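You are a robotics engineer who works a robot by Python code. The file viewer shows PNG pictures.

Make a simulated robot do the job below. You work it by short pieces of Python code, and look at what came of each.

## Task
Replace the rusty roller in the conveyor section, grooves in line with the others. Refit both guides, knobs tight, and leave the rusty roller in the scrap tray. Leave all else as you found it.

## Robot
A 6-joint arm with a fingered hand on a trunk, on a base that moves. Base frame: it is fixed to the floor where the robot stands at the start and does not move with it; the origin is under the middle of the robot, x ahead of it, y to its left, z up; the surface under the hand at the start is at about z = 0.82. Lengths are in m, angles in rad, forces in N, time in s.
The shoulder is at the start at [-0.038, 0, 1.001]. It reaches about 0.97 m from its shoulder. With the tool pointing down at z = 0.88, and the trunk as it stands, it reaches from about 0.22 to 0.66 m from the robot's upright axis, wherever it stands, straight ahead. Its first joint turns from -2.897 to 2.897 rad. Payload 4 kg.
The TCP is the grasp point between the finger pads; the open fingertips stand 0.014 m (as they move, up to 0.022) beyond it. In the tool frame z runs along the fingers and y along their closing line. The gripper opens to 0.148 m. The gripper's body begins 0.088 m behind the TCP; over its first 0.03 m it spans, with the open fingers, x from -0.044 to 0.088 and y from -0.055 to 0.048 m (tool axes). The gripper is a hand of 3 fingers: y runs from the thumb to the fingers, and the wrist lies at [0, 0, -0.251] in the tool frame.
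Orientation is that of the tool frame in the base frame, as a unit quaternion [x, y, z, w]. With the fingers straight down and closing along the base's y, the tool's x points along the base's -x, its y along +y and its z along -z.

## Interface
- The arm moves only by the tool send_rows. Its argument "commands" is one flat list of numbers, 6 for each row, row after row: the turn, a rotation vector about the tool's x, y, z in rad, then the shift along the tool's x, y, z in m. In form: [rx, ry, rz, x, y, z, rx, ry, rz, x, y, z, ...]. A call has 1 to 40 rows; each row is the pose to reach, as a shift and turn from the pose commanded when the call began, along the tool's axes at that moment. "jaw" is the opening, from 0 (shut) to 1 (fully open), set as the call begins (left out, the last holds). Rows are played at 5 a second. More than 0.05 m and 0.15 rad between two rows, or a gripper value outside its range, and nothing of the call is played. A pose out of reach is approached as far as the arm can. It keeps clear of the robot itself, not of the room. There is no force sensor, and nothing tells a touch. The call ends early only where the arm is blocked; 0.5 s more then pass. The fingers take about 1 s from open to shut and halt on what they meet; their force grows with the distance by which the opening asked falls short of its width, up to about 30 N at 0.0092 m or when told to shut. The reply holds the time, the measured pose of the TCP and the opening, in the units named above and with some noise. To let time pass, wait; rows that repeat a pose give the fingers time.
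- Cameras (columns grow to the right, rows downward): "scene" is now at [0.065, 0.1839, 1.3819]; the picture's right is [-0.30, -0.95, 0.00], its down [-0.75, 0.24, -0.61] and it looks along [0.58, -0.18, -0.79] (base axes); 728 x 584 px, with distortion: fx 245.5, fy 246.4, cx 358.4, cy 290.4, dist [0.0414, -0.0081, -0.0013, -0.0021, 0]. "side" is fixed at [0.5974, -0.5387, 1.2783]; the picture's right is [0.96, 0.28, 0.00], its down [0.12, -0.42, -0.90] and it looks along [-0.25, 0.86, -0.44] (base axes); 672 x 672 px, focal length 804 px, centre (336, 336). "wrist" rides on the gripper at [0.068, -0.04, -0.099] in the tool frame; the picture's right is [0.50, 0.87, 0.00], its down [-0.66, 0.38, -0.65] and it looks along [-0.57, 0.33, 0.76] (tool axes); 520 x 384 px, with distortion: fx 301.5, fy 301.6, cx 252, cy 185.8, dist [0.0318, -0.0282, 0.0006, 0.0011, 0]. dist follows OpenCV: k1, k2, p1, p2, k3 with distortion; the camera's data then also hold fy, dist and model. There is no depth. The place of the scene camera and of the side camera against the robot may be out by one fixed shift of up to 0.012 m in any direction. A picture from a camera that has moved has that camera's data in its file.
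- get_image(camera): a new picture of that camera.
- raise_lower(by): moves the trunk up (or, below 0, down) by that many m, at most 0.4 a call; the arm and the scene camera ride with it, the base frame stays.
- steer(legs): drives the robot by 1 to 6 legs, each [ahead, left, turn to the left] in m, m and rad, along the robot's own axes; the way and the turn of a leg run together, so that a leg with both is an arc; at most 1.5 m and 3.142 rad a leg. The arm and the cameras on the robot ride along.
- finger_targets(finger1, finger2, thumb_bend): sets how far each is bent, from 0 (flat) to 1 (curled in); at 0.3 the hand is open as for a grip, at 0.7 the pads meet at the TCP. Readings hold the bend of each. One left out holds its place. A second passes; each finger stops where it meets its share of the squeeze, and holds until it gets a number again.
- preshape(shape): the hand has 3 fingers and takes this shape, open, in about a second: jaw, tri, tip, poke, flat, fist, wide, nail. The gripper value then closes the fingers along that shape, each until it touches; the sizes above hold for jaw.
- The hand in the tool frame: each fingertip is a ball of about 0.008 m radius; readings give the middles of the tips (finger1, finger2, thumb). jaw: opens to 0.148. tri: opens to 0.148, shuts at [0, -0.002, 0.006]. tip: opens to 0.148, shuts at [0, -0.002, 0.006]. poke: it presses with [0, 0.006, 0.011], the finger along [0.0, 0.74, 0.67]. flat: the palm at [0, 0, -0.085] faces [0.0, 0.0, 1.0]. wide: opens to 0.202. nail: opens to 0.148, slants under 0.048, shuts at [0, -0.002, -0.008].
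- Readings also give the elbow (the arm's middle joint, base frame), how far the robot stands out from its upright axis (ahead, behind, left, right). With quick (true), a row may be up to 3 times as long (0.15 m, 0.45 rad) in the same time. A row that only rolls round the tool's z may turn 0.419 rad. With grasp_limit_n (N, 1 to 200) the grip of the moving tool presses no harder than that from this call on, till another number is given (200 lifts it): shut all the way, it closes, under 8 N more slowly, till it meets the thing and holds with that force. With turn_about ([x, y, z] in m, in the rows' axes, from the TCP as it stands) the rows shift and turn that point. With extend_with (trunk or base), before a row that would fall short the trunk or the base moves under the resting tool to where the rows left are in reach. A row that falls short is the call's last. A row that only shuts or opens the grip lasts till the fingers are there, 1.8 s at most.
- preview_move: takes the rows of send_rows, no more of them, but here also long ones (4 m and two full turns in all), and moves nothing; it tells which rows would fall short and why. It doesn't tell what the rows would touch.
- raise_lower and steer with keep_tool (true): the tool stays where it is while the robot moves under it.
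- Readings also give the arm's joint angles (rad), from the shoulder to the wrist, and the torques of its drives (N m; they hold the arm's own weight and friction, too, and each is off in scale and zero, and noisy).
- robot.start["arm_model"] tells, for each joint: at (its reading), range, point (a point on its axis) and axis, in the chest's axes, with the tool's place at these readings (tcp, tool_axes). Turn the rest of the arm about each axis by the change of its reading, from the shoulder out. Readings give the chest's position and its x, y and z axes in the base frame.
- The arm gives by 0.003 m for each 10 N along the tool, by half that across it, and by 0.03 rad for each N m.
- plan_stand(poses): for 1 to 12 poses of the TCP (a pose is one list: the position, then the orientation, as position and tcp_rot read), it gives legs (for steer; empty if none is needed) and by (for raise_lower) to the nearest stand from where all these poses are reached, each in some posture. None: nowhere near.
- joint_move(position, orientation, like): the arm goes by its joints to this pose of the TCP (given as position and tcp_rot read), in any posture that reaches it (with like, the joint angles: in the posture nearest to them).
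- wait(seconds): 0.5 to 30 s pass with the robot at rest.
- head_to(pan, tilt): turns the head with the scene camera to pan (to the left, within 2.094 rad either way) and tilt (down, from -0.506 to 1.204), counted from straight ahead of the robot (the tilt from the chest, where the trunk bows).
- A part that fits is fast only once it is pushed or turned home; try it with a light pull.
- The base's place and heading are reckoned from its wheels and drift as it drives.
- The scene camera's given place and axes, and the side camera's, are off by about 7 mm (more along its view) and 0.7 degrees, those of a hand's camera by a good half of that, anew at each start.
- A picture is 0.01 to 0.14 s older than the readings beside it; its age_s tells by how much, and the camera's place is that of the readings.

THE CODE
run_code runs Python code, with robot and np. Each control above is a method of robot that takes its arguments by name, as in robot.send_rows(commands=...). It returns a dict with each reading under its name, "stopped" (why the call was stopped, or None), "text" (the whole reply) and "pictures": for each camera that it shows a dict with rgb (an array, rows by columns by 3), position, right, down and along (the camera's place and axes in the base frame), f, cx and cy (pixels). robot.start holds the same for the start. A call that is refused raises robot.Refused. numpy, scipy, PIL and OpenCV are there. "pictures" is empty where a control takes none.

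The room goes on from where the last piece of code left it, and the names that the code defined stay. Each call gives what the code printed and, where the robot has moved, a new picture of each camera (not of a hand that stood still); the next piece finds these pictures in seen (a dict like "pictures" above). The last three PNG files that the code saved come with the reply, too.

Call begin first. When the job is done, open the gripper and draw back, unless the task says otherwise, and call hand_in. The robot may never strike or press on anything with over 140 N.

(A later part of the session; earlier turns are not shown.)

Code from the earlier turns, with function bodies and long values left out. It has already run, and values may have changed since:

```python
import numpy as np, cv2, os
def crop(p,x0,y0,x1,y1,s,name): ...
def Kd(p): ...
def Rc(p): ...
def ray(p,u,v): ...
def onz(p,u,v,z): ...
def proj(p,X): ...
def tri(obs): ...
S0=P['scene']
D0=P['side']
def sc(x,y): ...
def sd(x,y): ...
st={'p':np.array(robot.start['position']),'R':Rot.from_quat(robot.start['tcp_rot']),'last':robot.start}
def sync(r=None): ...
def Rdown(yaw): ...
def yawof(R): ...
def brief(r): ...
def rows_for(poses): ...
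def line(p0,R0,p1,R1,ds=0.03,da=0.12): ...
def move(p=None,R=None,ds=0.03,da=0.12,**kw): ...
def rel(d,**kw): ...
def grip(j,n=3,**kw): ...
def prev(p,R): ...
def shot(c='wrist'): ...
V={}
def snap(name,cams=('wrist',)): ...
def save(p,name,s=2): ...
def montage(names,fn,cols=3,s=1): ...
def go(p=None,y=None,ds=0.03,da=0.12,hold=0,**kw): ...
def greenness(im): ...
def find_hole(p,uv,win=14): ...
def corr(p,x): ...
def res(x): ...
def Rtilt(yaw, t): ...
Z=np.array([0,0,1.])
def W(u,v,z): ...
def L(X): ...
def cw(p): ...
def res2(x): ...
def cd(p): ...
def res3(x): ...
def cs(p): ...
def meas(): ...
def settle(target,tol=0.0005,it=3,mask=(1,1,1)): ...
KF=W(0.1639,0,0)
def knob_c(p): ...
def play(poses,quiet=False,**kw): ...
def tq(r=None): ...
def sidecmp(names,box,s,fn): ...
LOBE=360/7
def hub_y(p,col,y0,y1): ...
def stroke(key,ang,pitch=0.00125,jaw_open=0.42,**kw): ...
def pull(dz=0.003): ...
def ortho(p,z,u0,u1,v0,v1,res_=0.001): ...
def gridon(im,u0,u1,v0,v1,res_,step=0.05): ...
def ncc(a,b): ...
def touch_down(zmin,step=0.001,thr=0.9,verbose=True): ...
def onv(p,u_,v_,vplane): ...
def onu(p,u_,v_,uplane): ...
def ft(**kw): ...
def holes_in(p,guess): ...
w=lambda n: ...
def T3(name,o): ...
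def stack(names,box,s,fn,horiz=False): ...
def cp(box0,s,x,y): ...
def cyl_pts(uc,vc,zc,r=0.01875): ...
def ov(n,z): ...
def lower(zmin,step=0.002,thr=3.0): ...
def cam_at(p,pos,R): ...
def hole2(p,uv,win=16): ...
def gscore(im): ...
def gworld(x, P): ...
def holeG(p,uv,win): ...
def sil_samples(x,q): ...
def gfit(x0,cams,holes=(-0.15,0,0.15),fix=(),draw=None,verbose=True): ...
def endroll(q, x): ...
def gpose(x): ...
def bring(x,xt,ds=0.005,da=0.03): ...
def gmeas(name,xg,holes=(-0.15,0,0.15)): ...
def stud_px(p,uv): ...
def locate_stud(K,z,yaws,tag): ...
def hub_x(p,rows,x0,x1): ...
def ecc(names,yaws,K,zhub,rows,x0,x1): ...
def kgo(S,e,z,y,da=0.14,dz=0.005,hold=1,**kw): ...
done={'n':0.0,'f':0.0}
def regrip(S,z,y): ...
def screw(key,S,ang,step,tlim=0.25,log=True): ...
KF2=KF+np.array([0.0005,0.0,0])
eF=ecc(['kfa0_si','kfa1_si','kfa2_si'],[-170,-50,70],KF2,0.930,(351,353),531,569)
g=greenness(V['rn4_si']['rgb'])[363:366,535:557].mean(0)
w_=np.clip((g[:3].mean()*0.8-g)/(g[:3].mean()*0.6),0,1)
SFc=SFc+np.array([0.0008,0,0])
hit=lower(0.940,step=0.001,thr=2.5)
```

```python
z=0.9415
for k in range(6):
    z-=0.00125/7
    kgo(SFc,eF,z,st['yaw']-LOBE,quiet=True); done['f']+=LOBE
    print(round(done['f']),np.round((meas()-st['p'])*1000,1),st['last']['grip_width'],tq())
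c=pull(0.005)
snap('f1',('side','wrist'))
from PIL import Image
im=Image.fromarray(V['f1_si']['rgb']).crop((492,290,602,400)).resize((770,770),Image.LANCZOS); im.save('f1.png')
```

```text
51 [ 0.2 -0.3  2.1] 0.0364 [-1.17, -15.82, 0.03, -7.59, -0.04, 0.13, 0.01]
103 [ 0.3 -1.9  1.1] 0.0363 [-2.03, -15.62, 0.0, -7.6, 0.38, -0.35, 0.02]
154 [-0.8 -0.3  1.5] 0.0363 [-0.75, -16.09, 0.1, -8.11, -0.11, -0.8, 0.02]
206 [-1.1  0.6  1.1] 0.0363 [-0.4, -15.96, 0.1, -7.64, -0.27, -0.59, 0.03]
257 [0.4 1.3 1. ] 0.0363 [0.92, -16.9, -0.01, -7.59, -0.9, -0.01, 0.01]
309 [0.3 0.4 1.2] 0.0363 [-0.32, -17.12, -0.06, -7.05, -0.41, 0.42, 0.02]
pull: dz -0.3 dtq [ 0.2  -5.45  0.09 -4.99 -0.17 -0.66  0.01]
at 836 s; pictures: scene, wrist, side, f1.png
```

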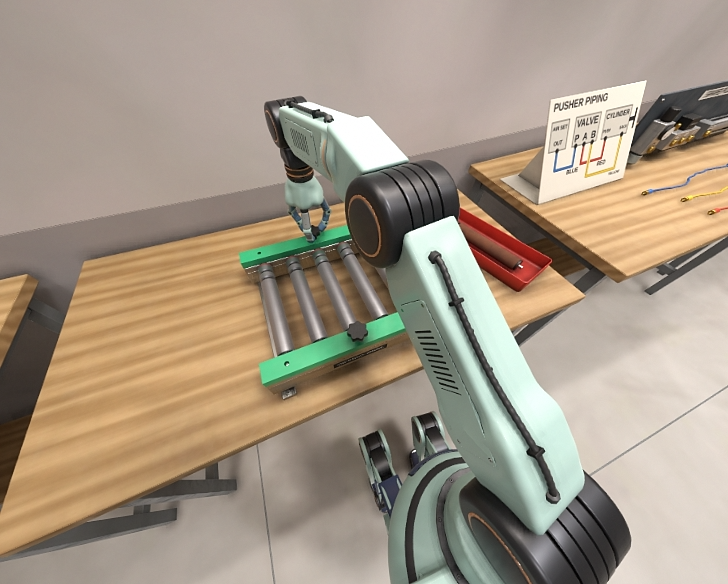

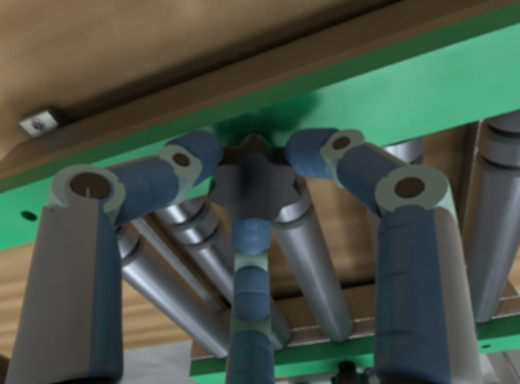

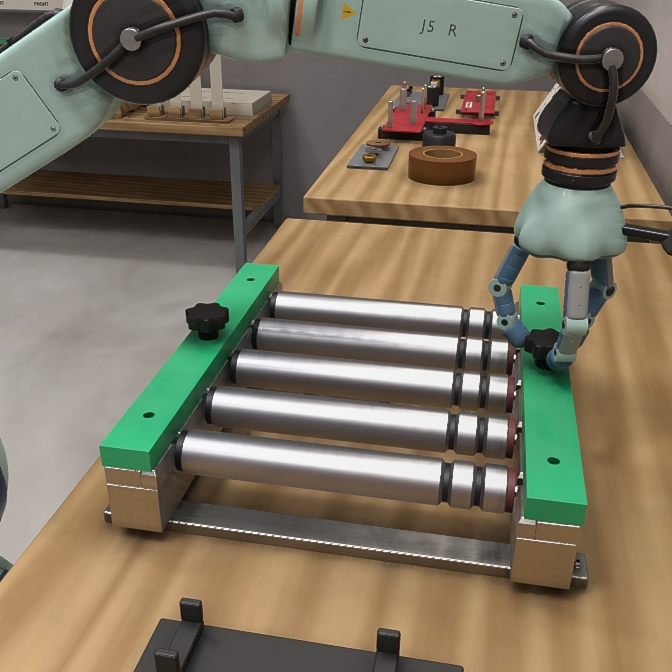

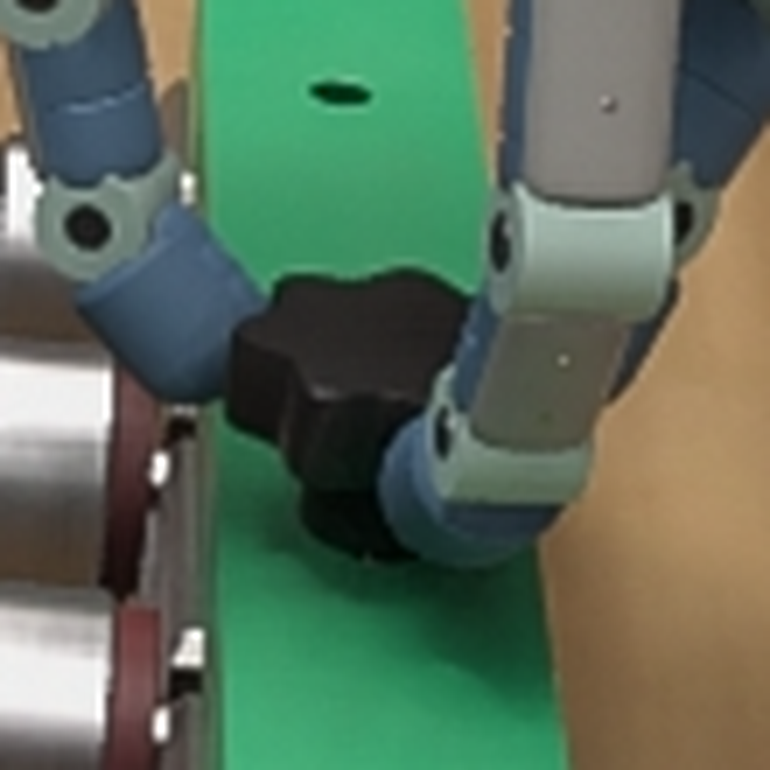

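```python
S=KF2+np.array([-0.0009,0.0005,0])
regrip(S, 0.9385+0.00125*(1460-done['f'])/360-0.001, 84)
screw('f',S,6*LOBE,2*LOBE)
```

```text
grip 0.038 [[0.0228, 0.0134, 0.0056], [-0.0226, 0.0122, 0.0045], [-0.0001, -0.0245, 0.0042]] [-1.94, -18.79, -0.03, -9.87, 0.2, 0.03, 0.03]
411 [ 0.7  0.5 -1.5] [-0.08  0.24 -0.26] [-2.59, -20.2, 0.11, -11.12, 0.57, -0.73, 0.0]
514 [ 0.1 -0.2 -0.3] [0.03 0.41 0.12] [-0.2, -20.38, -0.01, -11.17, -0.33, -1.0, 0.01]
617 [ 0.5 -0.6 -0. ] [-0.06  0.15  0.01] [-1.52, -20.84, 0.14, -11.89, 0.02, -0.33, -0.01]
at 850 s; pictures: scene, wrist, side
```

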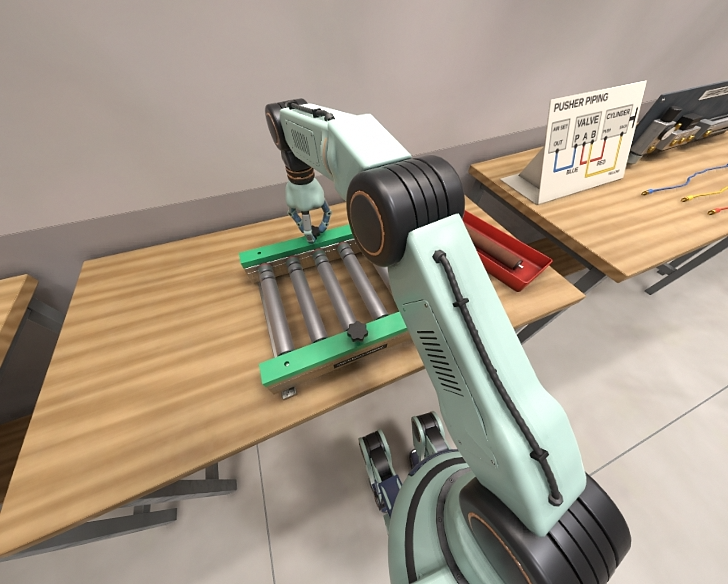

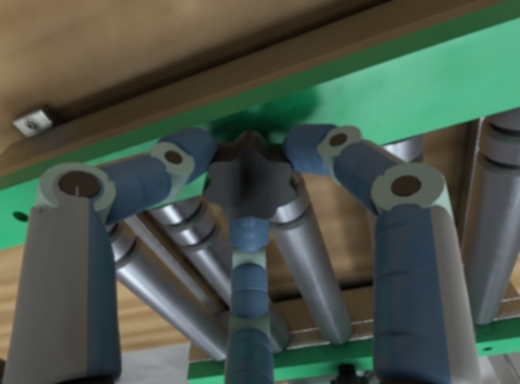

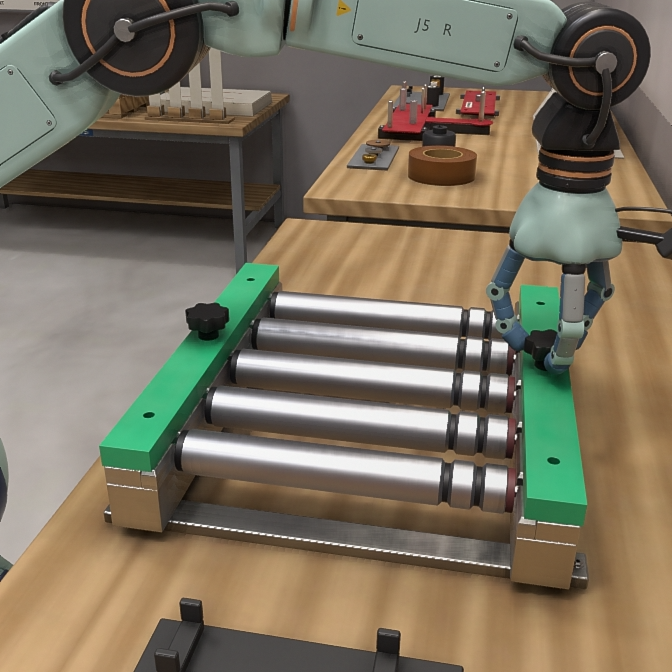

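```python
for i in range(2):
    regrip(S, 0.9385+0.00125*(1460-done['f'])/360-0.001, 84)
    if screw('f',S,6*LOBE,2*LOBE if i==0 else LOBE,tlim=0.15): 
        print('torque up'); break
```

```text
grip 0.0377 [[0.0223, 0.0129, 0.0051], [-0.0231, 0.0131, 0.0053], [0.0001, -0.025, 0.005]] [-1.67, -18.78, 0.04, -9.58, 0.05, -0.23, 0.03]
720 [-0.4  0.8 -1.5] [-0.06  0.36 -0.59] [-1.78, -19.98, 0.04, -11.59, 0.22, -1.18, 0.06]
823 [-0.3  1.2 -1.2] [0.36 0.07 0.02] [0.39, -19.74, 0.04, -10.27, -0.8, 0.15, 0.05]
926 [ 0.6  1.4 -0.9] [-0.04 -0.11 -0.35] [-2.08, -19.65, 0.08, -9.59, 0.19, 0.52, 0.01]
grip 0.0388 [[0.0221, 0.0135, 0.0053], [-0.0218, 0.0133, 0.0047], [0.0002, -0.0261, 0.0047]] [-2.28, -19.6, 0.11, -9.88, 0.31, -0.2, 0.01]
977 [ 1.6  0.6 -1. ] [ 0.08  0.14 -0.05] [-4.02, -19.58, 0.05, -10.58, 0.98, -0.02, 0.04]
1029 [-0.  -0.1 -0.6] [-0.08  0.24 -0.26] [-2.8, -20.72, 0.08, -12.02, 0.68, -0.69, 0.03]
1080 [ 0.2  0.9 -0.6] [ 0.04  0.25 -0.34] [-2.38, -19.97, 0.06, -11.59, 0.42, -0.99, 0.05]
1131 [ 0.3  1.4 -0.5] [ 0.14  0.21 -0.29] [-1.36, -20.4, 0.05, -10.86, -0.2, -0.5, 0.02]
1183 [ 0.1  0.4 -1.8] [ 0.    0.   -0.32] [-0.78, -19.99, 0.03, -10.27, -0.25, -0.27, 0.0]
1234 [ 0.6  0.  -1.9] [-0.32  0.13 -0.35] [-1.75, -19.52, 0.07, -9.57, 0.14, 0.61, 0.04]
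at 881 s; pictures: scene, wrist, side
```

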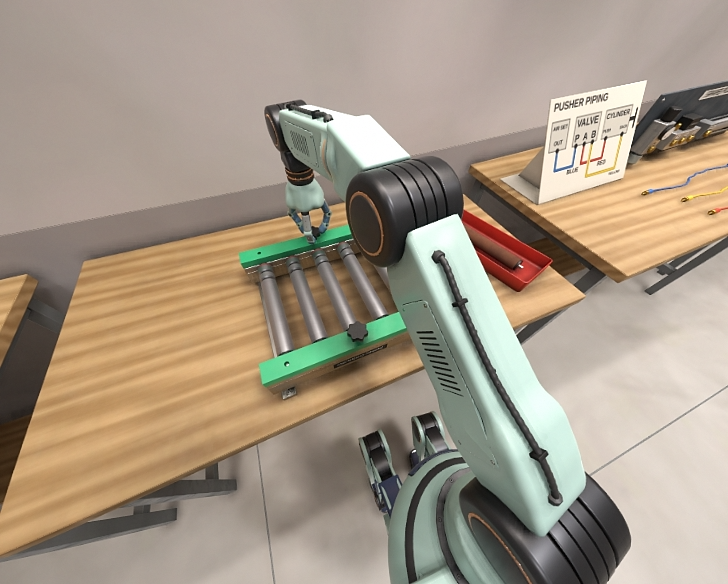

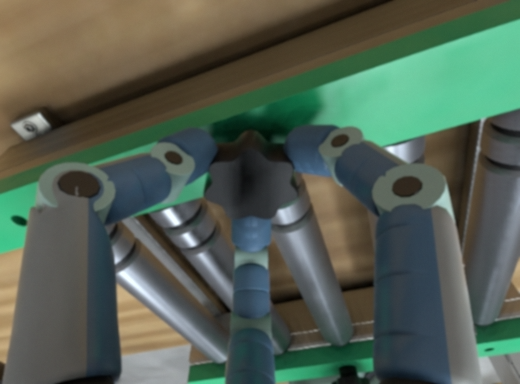

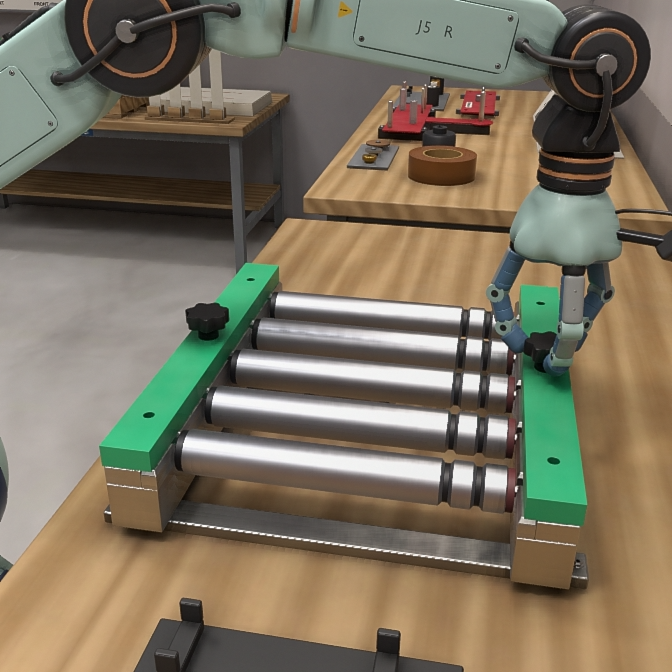

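```python
regrip(S,0.9385,84)
a=screw('f',S,120,30,tlim=0.15)
print('hit',a, st['yaw'])
rem=st['yaw']+226
b=screw('f',S,rem,6,tlim=0.5)
print('hit',b, st['yaw'],done)
```

```text
grip 0.0367 [[0.0223, 0.0125, 0.0052], [-0.0222, 0.0132, 0.0053], [0.0005, -0.0245, 0.0061]] [-2.59, -20.8, 0.1, -10.32, 0.17, 0.32, 0.03]
1264 [ 1.  -0.1 -1.4] [ 0.05 -0.1   0.  ] [-3.25, -19.86, 0.03, -10.6, 0.8, 0.24, 0.03]
1294 [ 0.6 -0.4 -1.4] [-0.36  0.04 -0.46] [-3.93, -19.66, 0.05, -10.43, 0.93, 0.12, 0.02]
1324 [-0.  -1.3 -0.1] [-0.21  0.36 -0.19] [-2.92, -19.49, 0.01, -10.89, 0.78, -0.45, -0.01]
1354 [-0.3 -1.  -0.1] [-0.4   0.25 -0.11] [-2.79, -19.66, 0.05, -10.93, 0.71, -0.64, 0.04]
hit False -36
1360 [-0.4 -0.8 -0.1] [-0.02  0.25 -0.31] [-3.48, -19.55, 0.15, -10.91, 0.75, -0.51, 0.02]
1366 [-0.2  0.1 -2.2] [-0.16  0.2  -0.05] [-2.91, -19.75, 0.07, -10.98, 0.78, -0.6, 0.05]
1372 [-0.2  0.2 -2.2] [-0.25  0.51 -0.26] [-3.27, -19.45, 0.04, -10.78, 0.75, -0.47, 0.05]
1378 [-0.3  0.1 -2.2] [ 0.16  0.04 -0.  ] [-1.88, -20.18, 0.02, -10.73, 0.23, -0.47, 0.02]
1384 [-0.3  0.3 -2.2] [ 0.09  0.35 -0.33] [-2.92, -20.02, 0.12, -10.9, 0.69, -0.6, 0.03]
1390 [-0.2  0.4 -2.2] [-0.05  0.32 -0.02] [-2.83, -20.72, 0.02, -11.86, 0.76, -0.83, 0.06]
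1396 [ 0.3  1.6 -1.5] [ 0.04  0.41 -0.23] [-2.7, -21.01, 0.04, -11.49, 0.53, -0.63, 0.04]
1402 [ 0.4  1.5 -1.5] [-0.02  0.32 -0.25] [-1.18, -21.28, 0.0, -12.16, -0.18, -1.02, 0.07]
1408 [ 0.5  1.6 -1.6] [ 0.08  0.57 -0.16] [-0.79, -20.93, 0.05, -12.48, -0.13, -0.95, 0.04]
1414 [ 0.6  1.7 -1.6] [0.1  0.4  0.16] [-1.44, -21.26, 0.03, -12.35, -0.34, -1.06, 0.04]
1420 [ 0.7  1.8 -1.6] [ 0.03  0.32 -0.02] [-0.78, -20.88, 0.1, -12.46, -0.18, -1.13, 0.02]
1426 [ 0.7  1.8 -1.5] [0.05 0.32 0.18] [-1.24, -21.14, 0.04, -12.53, -0.34, -1.08, 0.01]
1432 [ 0.8  1.9 -1.5] [0.03 0.16 0.08] [-1.22, -21.52, 0.15, -12.59, -0.2, -1.05, 0.04]
1438 [ 0.8  1.8 -1.6] [ 0.34  0.33 -0.25] [0.22, -21.09, -0.01, -12.25, -0.5, -0.57, 0.07]
1444 [-0.5  1.7 -1. ] [ 0.31 -0.1   0.  ] [-1.08, -21.54, 0.03, -12.65, -0.32, -1.08, 0.05]
1450 [-0.4  1.7 -1. ] [ 0.12  0.3  -0.1 ] [-0.69, -21.19, 0.06, -11.77, -0.38, -0.98, 0.09]
1456 [-0.1  1.7 -0.8] [ 0.24  0.34 -0.06] [-0.81, -20.74, 0.13, -12.37, -0.21, -0.7, 0.04]
1462 [-0.4  1.7 -0.9] [-0.07 -0.14  0.11] [-0.16, -21.73, 0.1, -11.78, -0.72, -0.32, 0.08]
1468 [-0.4  1.6 -0.9] [ 0.14 -0.08  0.38] [0.65, -21.72, -0.02, -11.33, -0.7, -0.2, 0.11]
1474 [-0.3  1.6 -0.9] [ 0.16 -0.2   0.13] [0.74, -21.71, -0.05, -11.35, -0.83, -0.12, 0.1]
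1480 [-0.1  1.6 -0.8] [0.32 0.17 0.42] [0.62, -21.67, 0.12, -10.94, -0.72, 0.13, 0.12]
1486 [ 1.   1.6 -0.7] [0.1  0.13 0.17] [0.64, -21.56, 0.12, -11.36, -0.53, -0.11, 0.11]
1492 [ 1.1  1.6 -0.7] [0.23 0.01 0.54] [-0.56, -21.86, 0.03, -11.79, -0.25, -0.54, 0.17]
1498 [ 1.1  1.5 -0.7] [0.11 0.   0.46] [0.55, -21.87, 0.05, -11.41, -0.77, -0.27, 0.18]
1504 [ 1.1  1.4 -0.7] [ 0.22 -0.13  0.5 ] [0.62, -21.75, 0.07, -11.97, -0.75, -0.23, 0.18]
1510 [ 1.2  1.3 -0.6] [0.   0.   0.18] [1.01, -21.58, 0.05, -11.51, -0.78, -0.06, 0.21]
1516 [ 1.2  1.2 -0.6] [ 0.21 -0.15  0.39] [0.72, -21.86, 0.03, -11.62, -0.73, -0.29, 0.24]
1522 [ 1.1  1.4 -0.7] [0.27 0.18 0.46] [-0.55, -21.34, 0.03, -11.54, -0.01, -0.35, 0.26]
1528 [ 1.2  1.4 -0.7] [ 0.08 -0.14  0.68] [-1.02, -20.7, 0.06, -11.08, -0.02, -0.27, 0.26]
1534 [ 1.2  1.2 -0.5] [ 0.11 -0.04  0.62] [-0.55, -22.31, 0.0, -11.78, -0.01, 0.45, 0.3]
1540 [ 1.2  1.2 -0.3] [ 0.07 -0.15  0.67] [-2.01, -22.48, 0.02, -12.34, 0.54, 0.34, 0.31]
1544 [ 1.4  1.1 -0.4] [0.04 0.11 0.72] [-2.02, -22.19, 0.0, -11.61, 0.64, 0.41, 0.38]
hit False -226 {'n': 1574.2857142857144, 'f': 1544.285714285714}
at 913 s; pictures: scene, wrist, side
```

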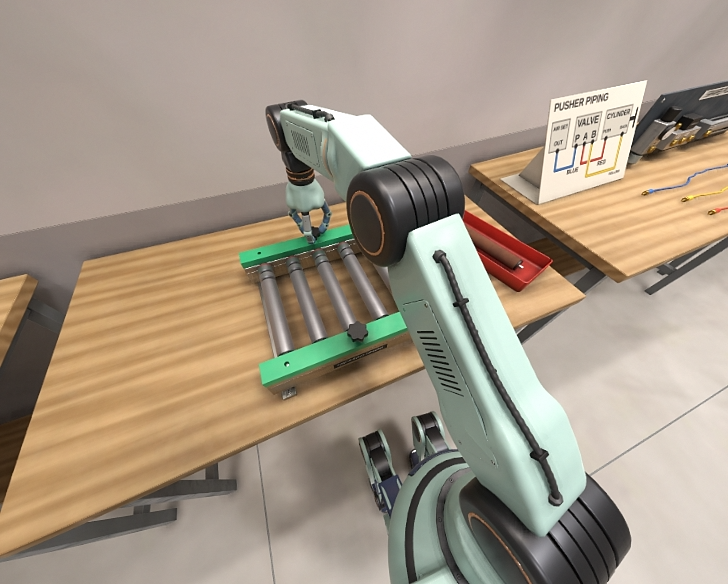

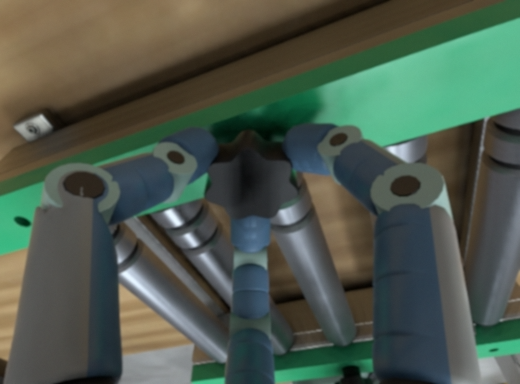

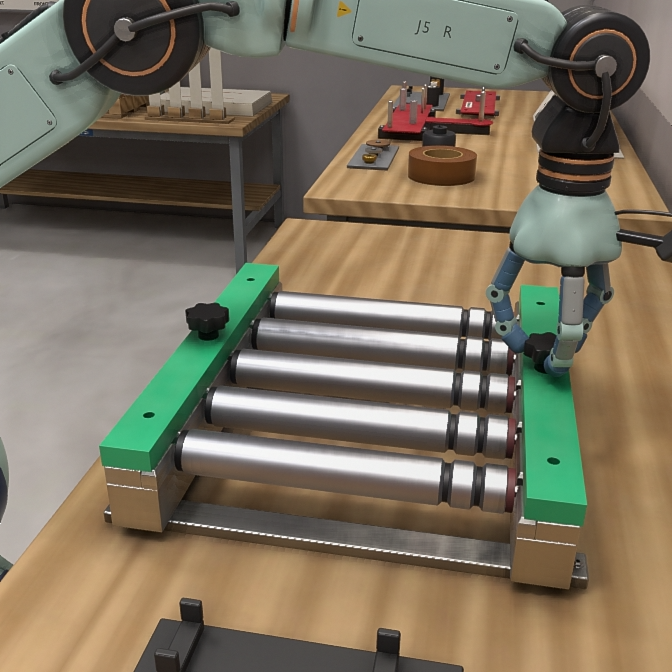

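```python
ye=st['yaw']
go(None,ye+5,da=0.2,hold=1,quiet=True); print(tq())
regrip(S,0.938,ye+6+2*LOBE); done['f']-=6
b=screw('f',S,56,4,tlim=0.5)
print('hit',b,st['yaw'],done)
```

```text
[-3.08, -22.65, 0.07, -11.17, 0.55, 0.51, 0.21]
grip 0.0371 [[0.0205, 0.0119, 0.0052], [-0.023, 0.0134, 0.0054], [-0.0005, -0.0241, 0.0046]] [0.18, -19.54, 0.15, -10.55, -0.63, -0.43, -0.03]
1542 [0.2 1.3 0.4] [-0.07  0.36  0.22] [0.19, -20.02, 0.15, -11.21, -0.23, -0.95, 0.13]
1546 [0.1 0.9 0.3] [-0.01  0.51  0.58] [-0.1, -19.98, -0.01, -11.79, -0.16, -1.25, 0.27]
1550 [0.1 0.9 0.5] [0.06 0.41 0.73] [0.25, -20.96, 0.03, -12.42, -0.28, -1.1, 0.43]
1554 [0.1 1.  0.5] [0.01 0.26 1.15] [0.1, -19.96, -0.04, -11.4, -0.29, -0.87, 0.4]
1558 [0.4 1.2 0.5] [0.09 0.4  1.19] [0.19, -20.18, -0.01, -10.8, -0.36, -0.93, 0.46]
1562 [0.3 1.2 0.5] [0.   0.   1.13] [-0.4, -19.81, -0.05, -11.24, -0.06, -0.39, 0.43]
1566 [0.4 1.2 0.4] [0.07 0.14 1.36] [0.97, -20.04, 0.13, -10.63, -0.67, -0.58, 0.51]
hit True -145.14285714285714 {'n': 1574.2857142857144, 'f': 1566.285714285714}
at 924 s; pictures: scene, wrist, side
```

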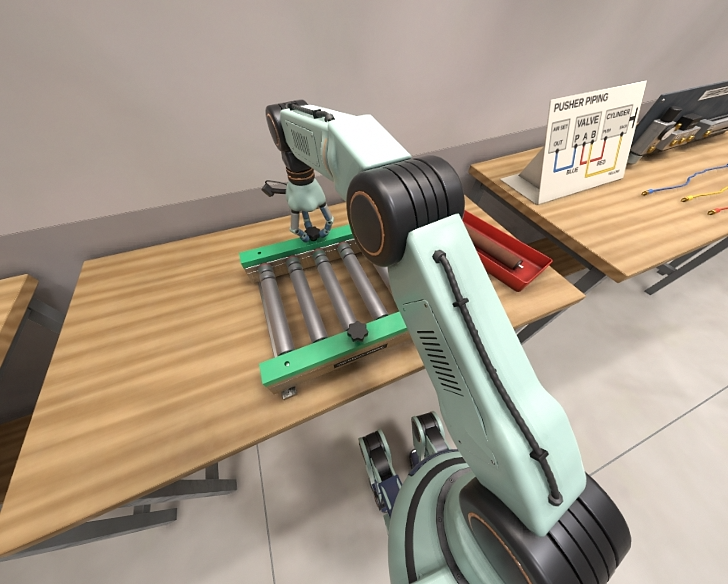

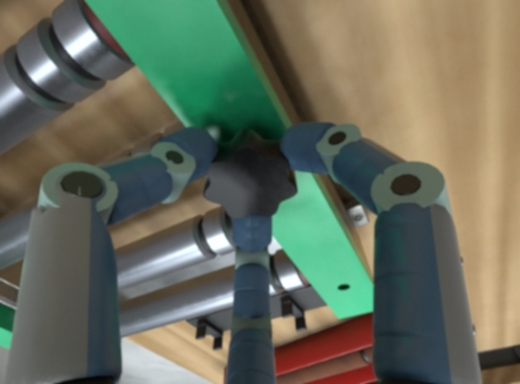

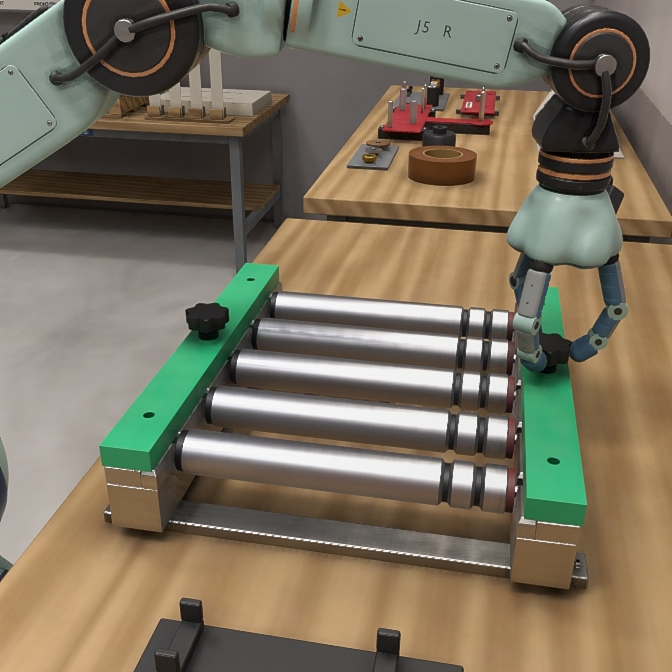

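```python
b=screw('f',S,8,4,tlim=0.58)
go(None,st['yaw']+7,da=0.2,hold=1,quiet=True); print(tq())
grip(0.45,n=3,quiet=True)
go(st['p']+Z*0.07,None,quiet=True)
grip(1.0,n=3,quiet=True)
print(st['p'],st['yaw'],st['last']['grip_width'])
```

```text
1570 [0.4 1.3 0.4] [0.08 0.14 1.19] [-0.1, -20.06, -0.04, -10.22, -0.14, -0.38, 0.54]
1574 [0.6 1.4 0.6] [0.2  0.16 1.38] [0.59, -21.53, -0.04, -11.05, -0.23, -0.05, 0.51]
[0.24, -20.81, 0.03, -10.5, -0.46, 0.95, 0.42]
[0.6048 0.1402 1.0079] -146.14285714285714 0.1479
at 931 s; pictures: scene, wrist, side
```

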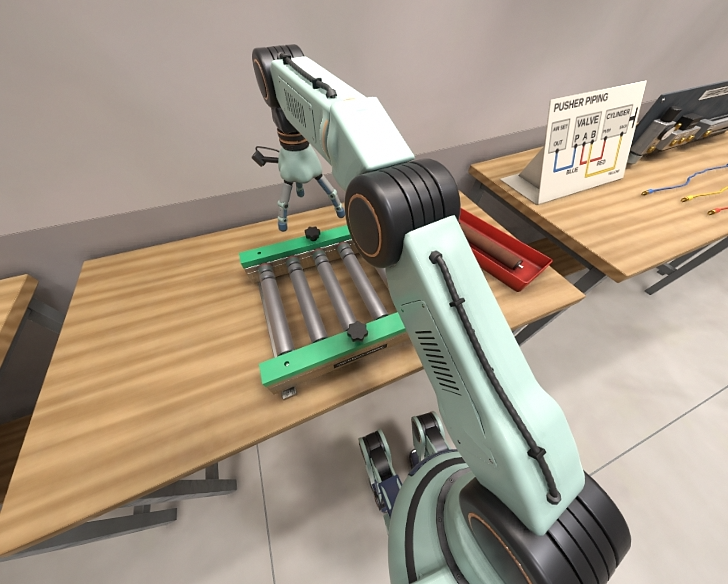

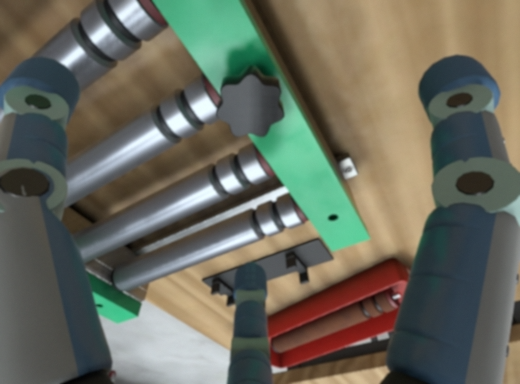

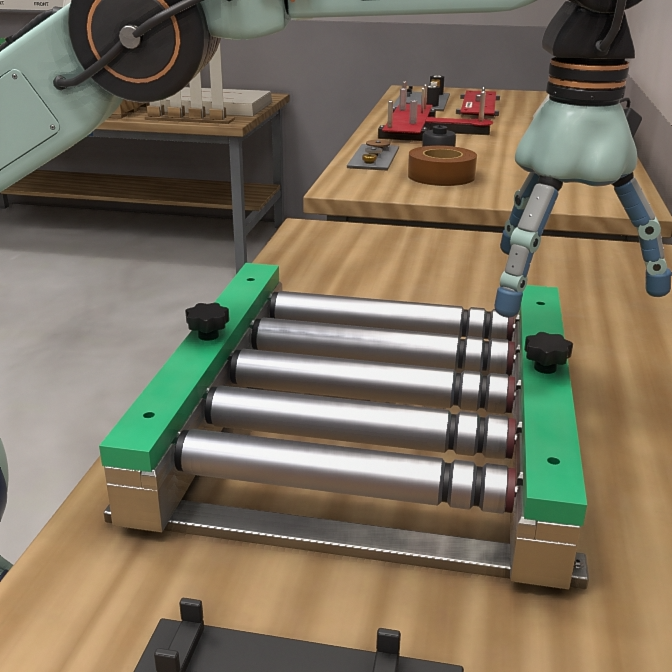

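```python
go(np.array([0.58,0.15,1.05]),None,quiet=True)
go(None,0,da=0.3,quiet=True)
go(np.array([0.40,0.204,1.06]),0,quiet=True)
snap('end',('side','wrist','scene'))
def rgb(x): return x['rgb'] if isinstance(x,dict) else x
A=Image.fromarray(rgb(D0)); B=Image.fromarray(V['end_si']['rgb'])
box=(80,240,620,672)
o=Image.new('RGB',(2*810,648))
o.paste(A.crop(box).resize((810,648),Image.LANCZOS),(0,0)); o.paste(B.crop(box).resize((810,648),Image.LANCZOS),(810,0)); o.save('cmp.png')
o=Image.new('RGB',(1400,1400//2*1))
o=Image.new('RGB',(1120,1120))
for i,bx in enumerate([(512,315,582,385),(172,285,242,355)]):
    for j,I in enumerate((A,B)):
        o.paste(I.crop(bx).resize((560,560),Image.LANCZOS),(560*j,560*i))
o.save('knobs.png')
A2=Image.fromarray(rgb(S0)); B2=Image.fromarray(V['end_sc']['rgb'])
bx=(220,170,600,420)
o=Image.new('RGB',(1520,500)); o.paste(A2.crop(bx).resize((760,500),Image.LANCZOS),(0,0)); o.paste(B2.crop(bx).resize((760,500),Image.LANCZOS),(760,0)); o.save('cmp2.png')
```

```text
at 936 s; pictures: scene, wrist, side, cmp.png, knobs.png, cmp2.png
```

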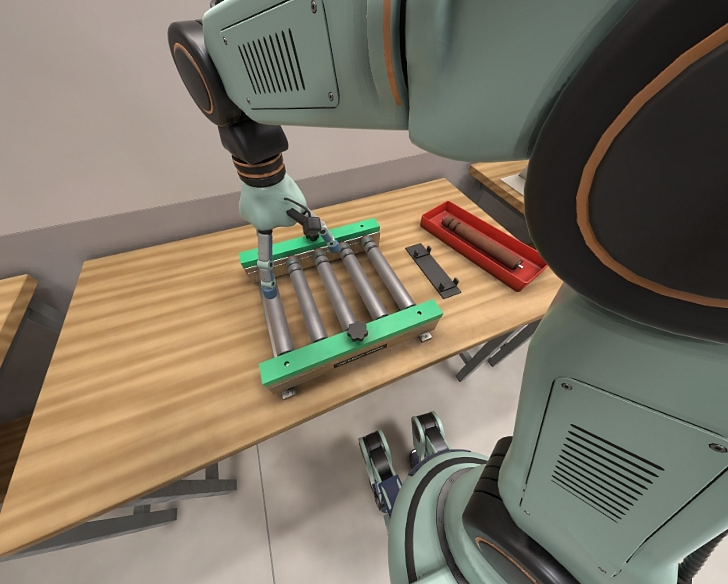

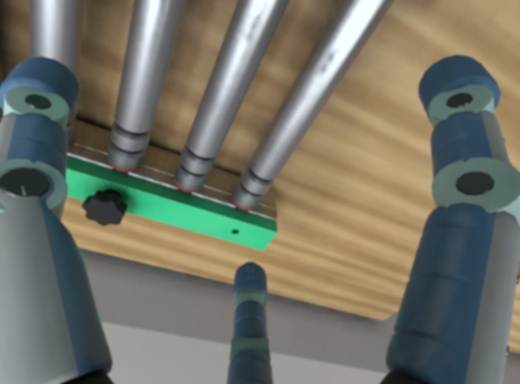

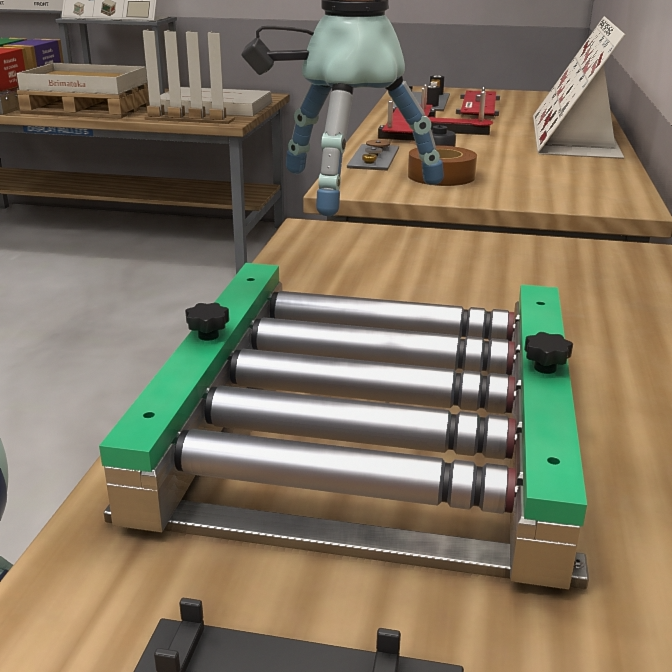

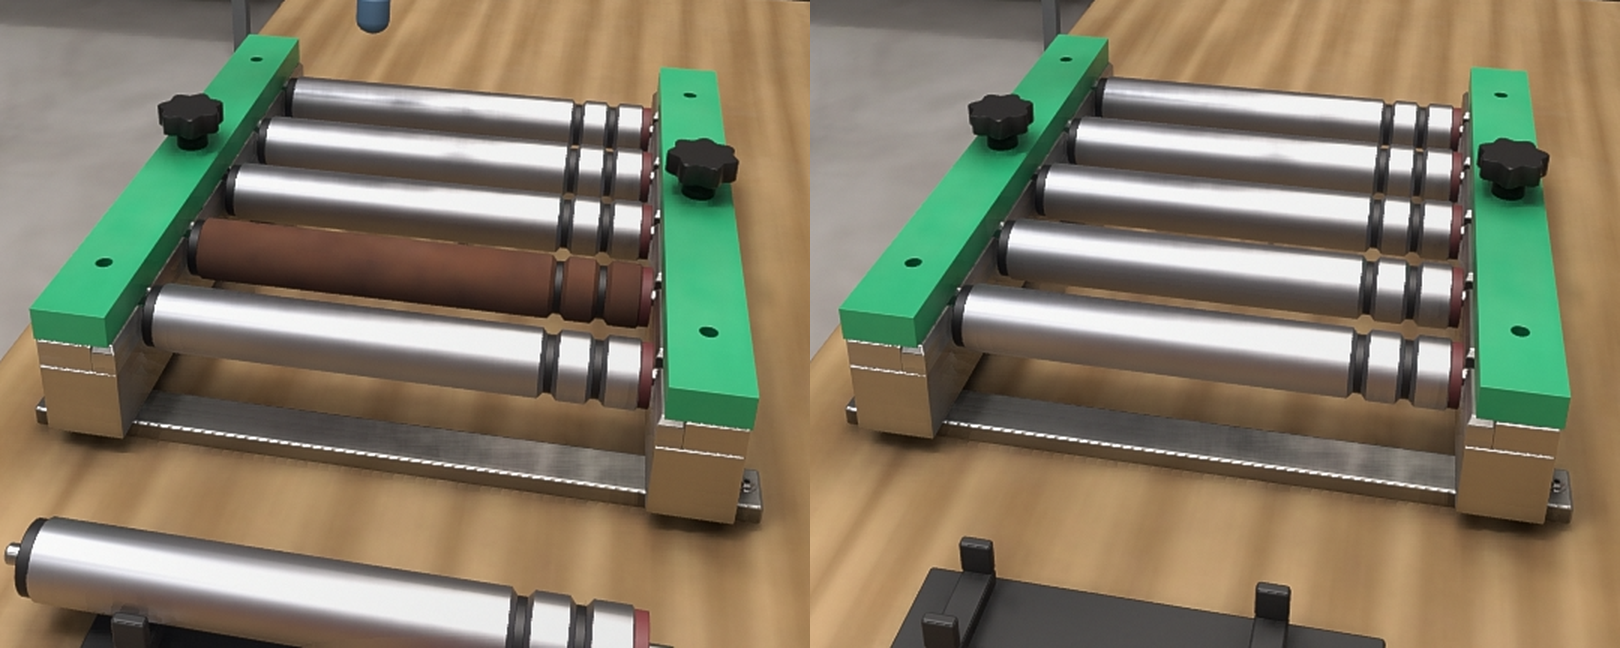

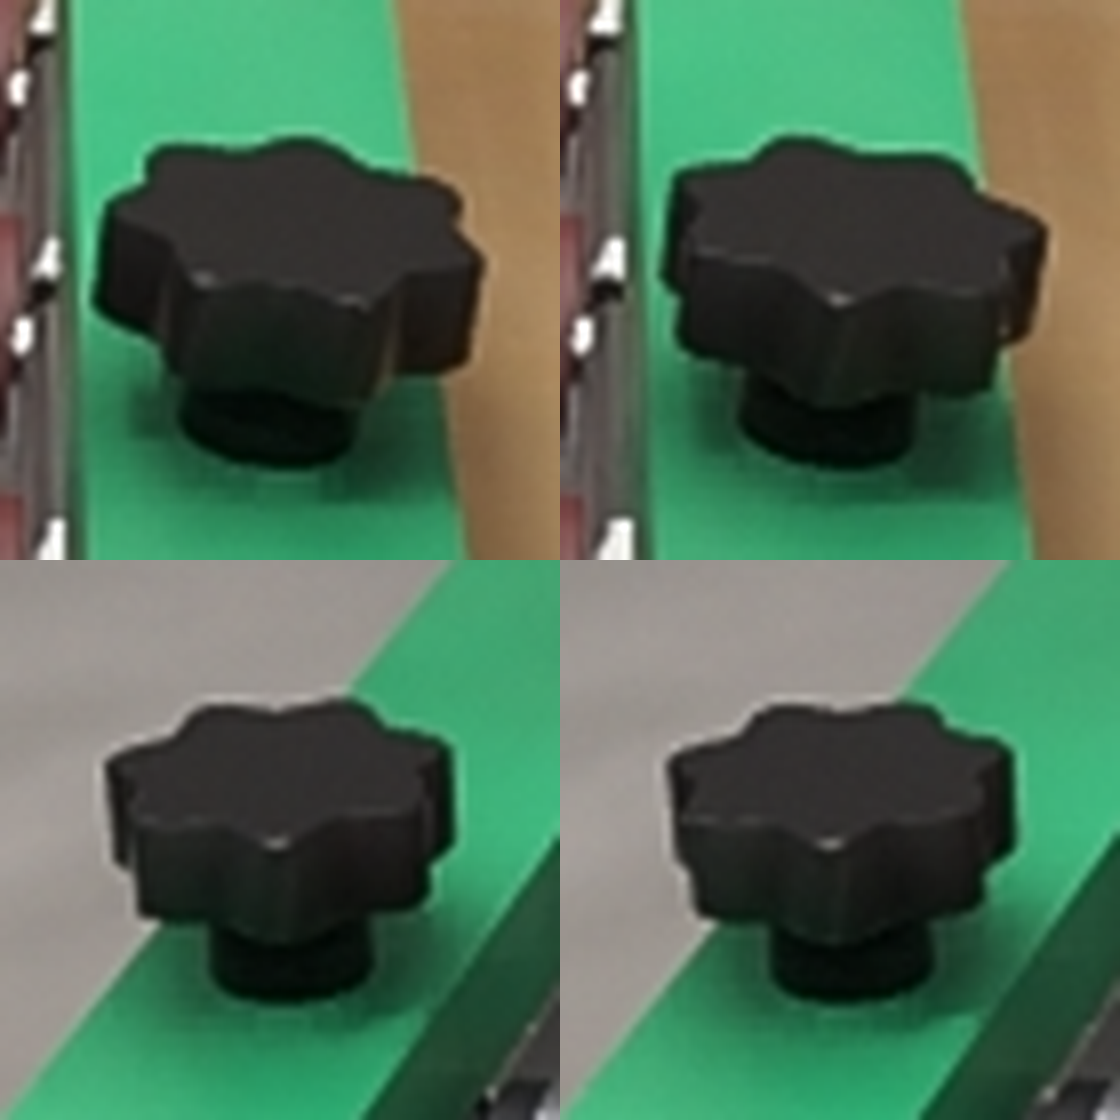

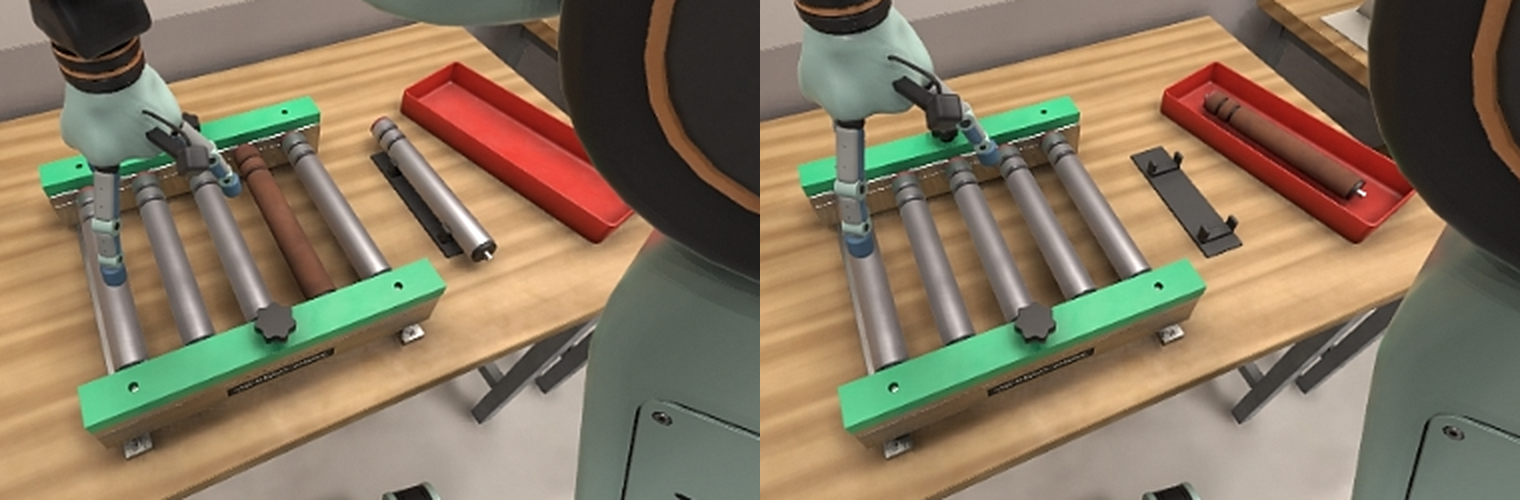

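Request:
hand_in()

```text
Handed in.
```

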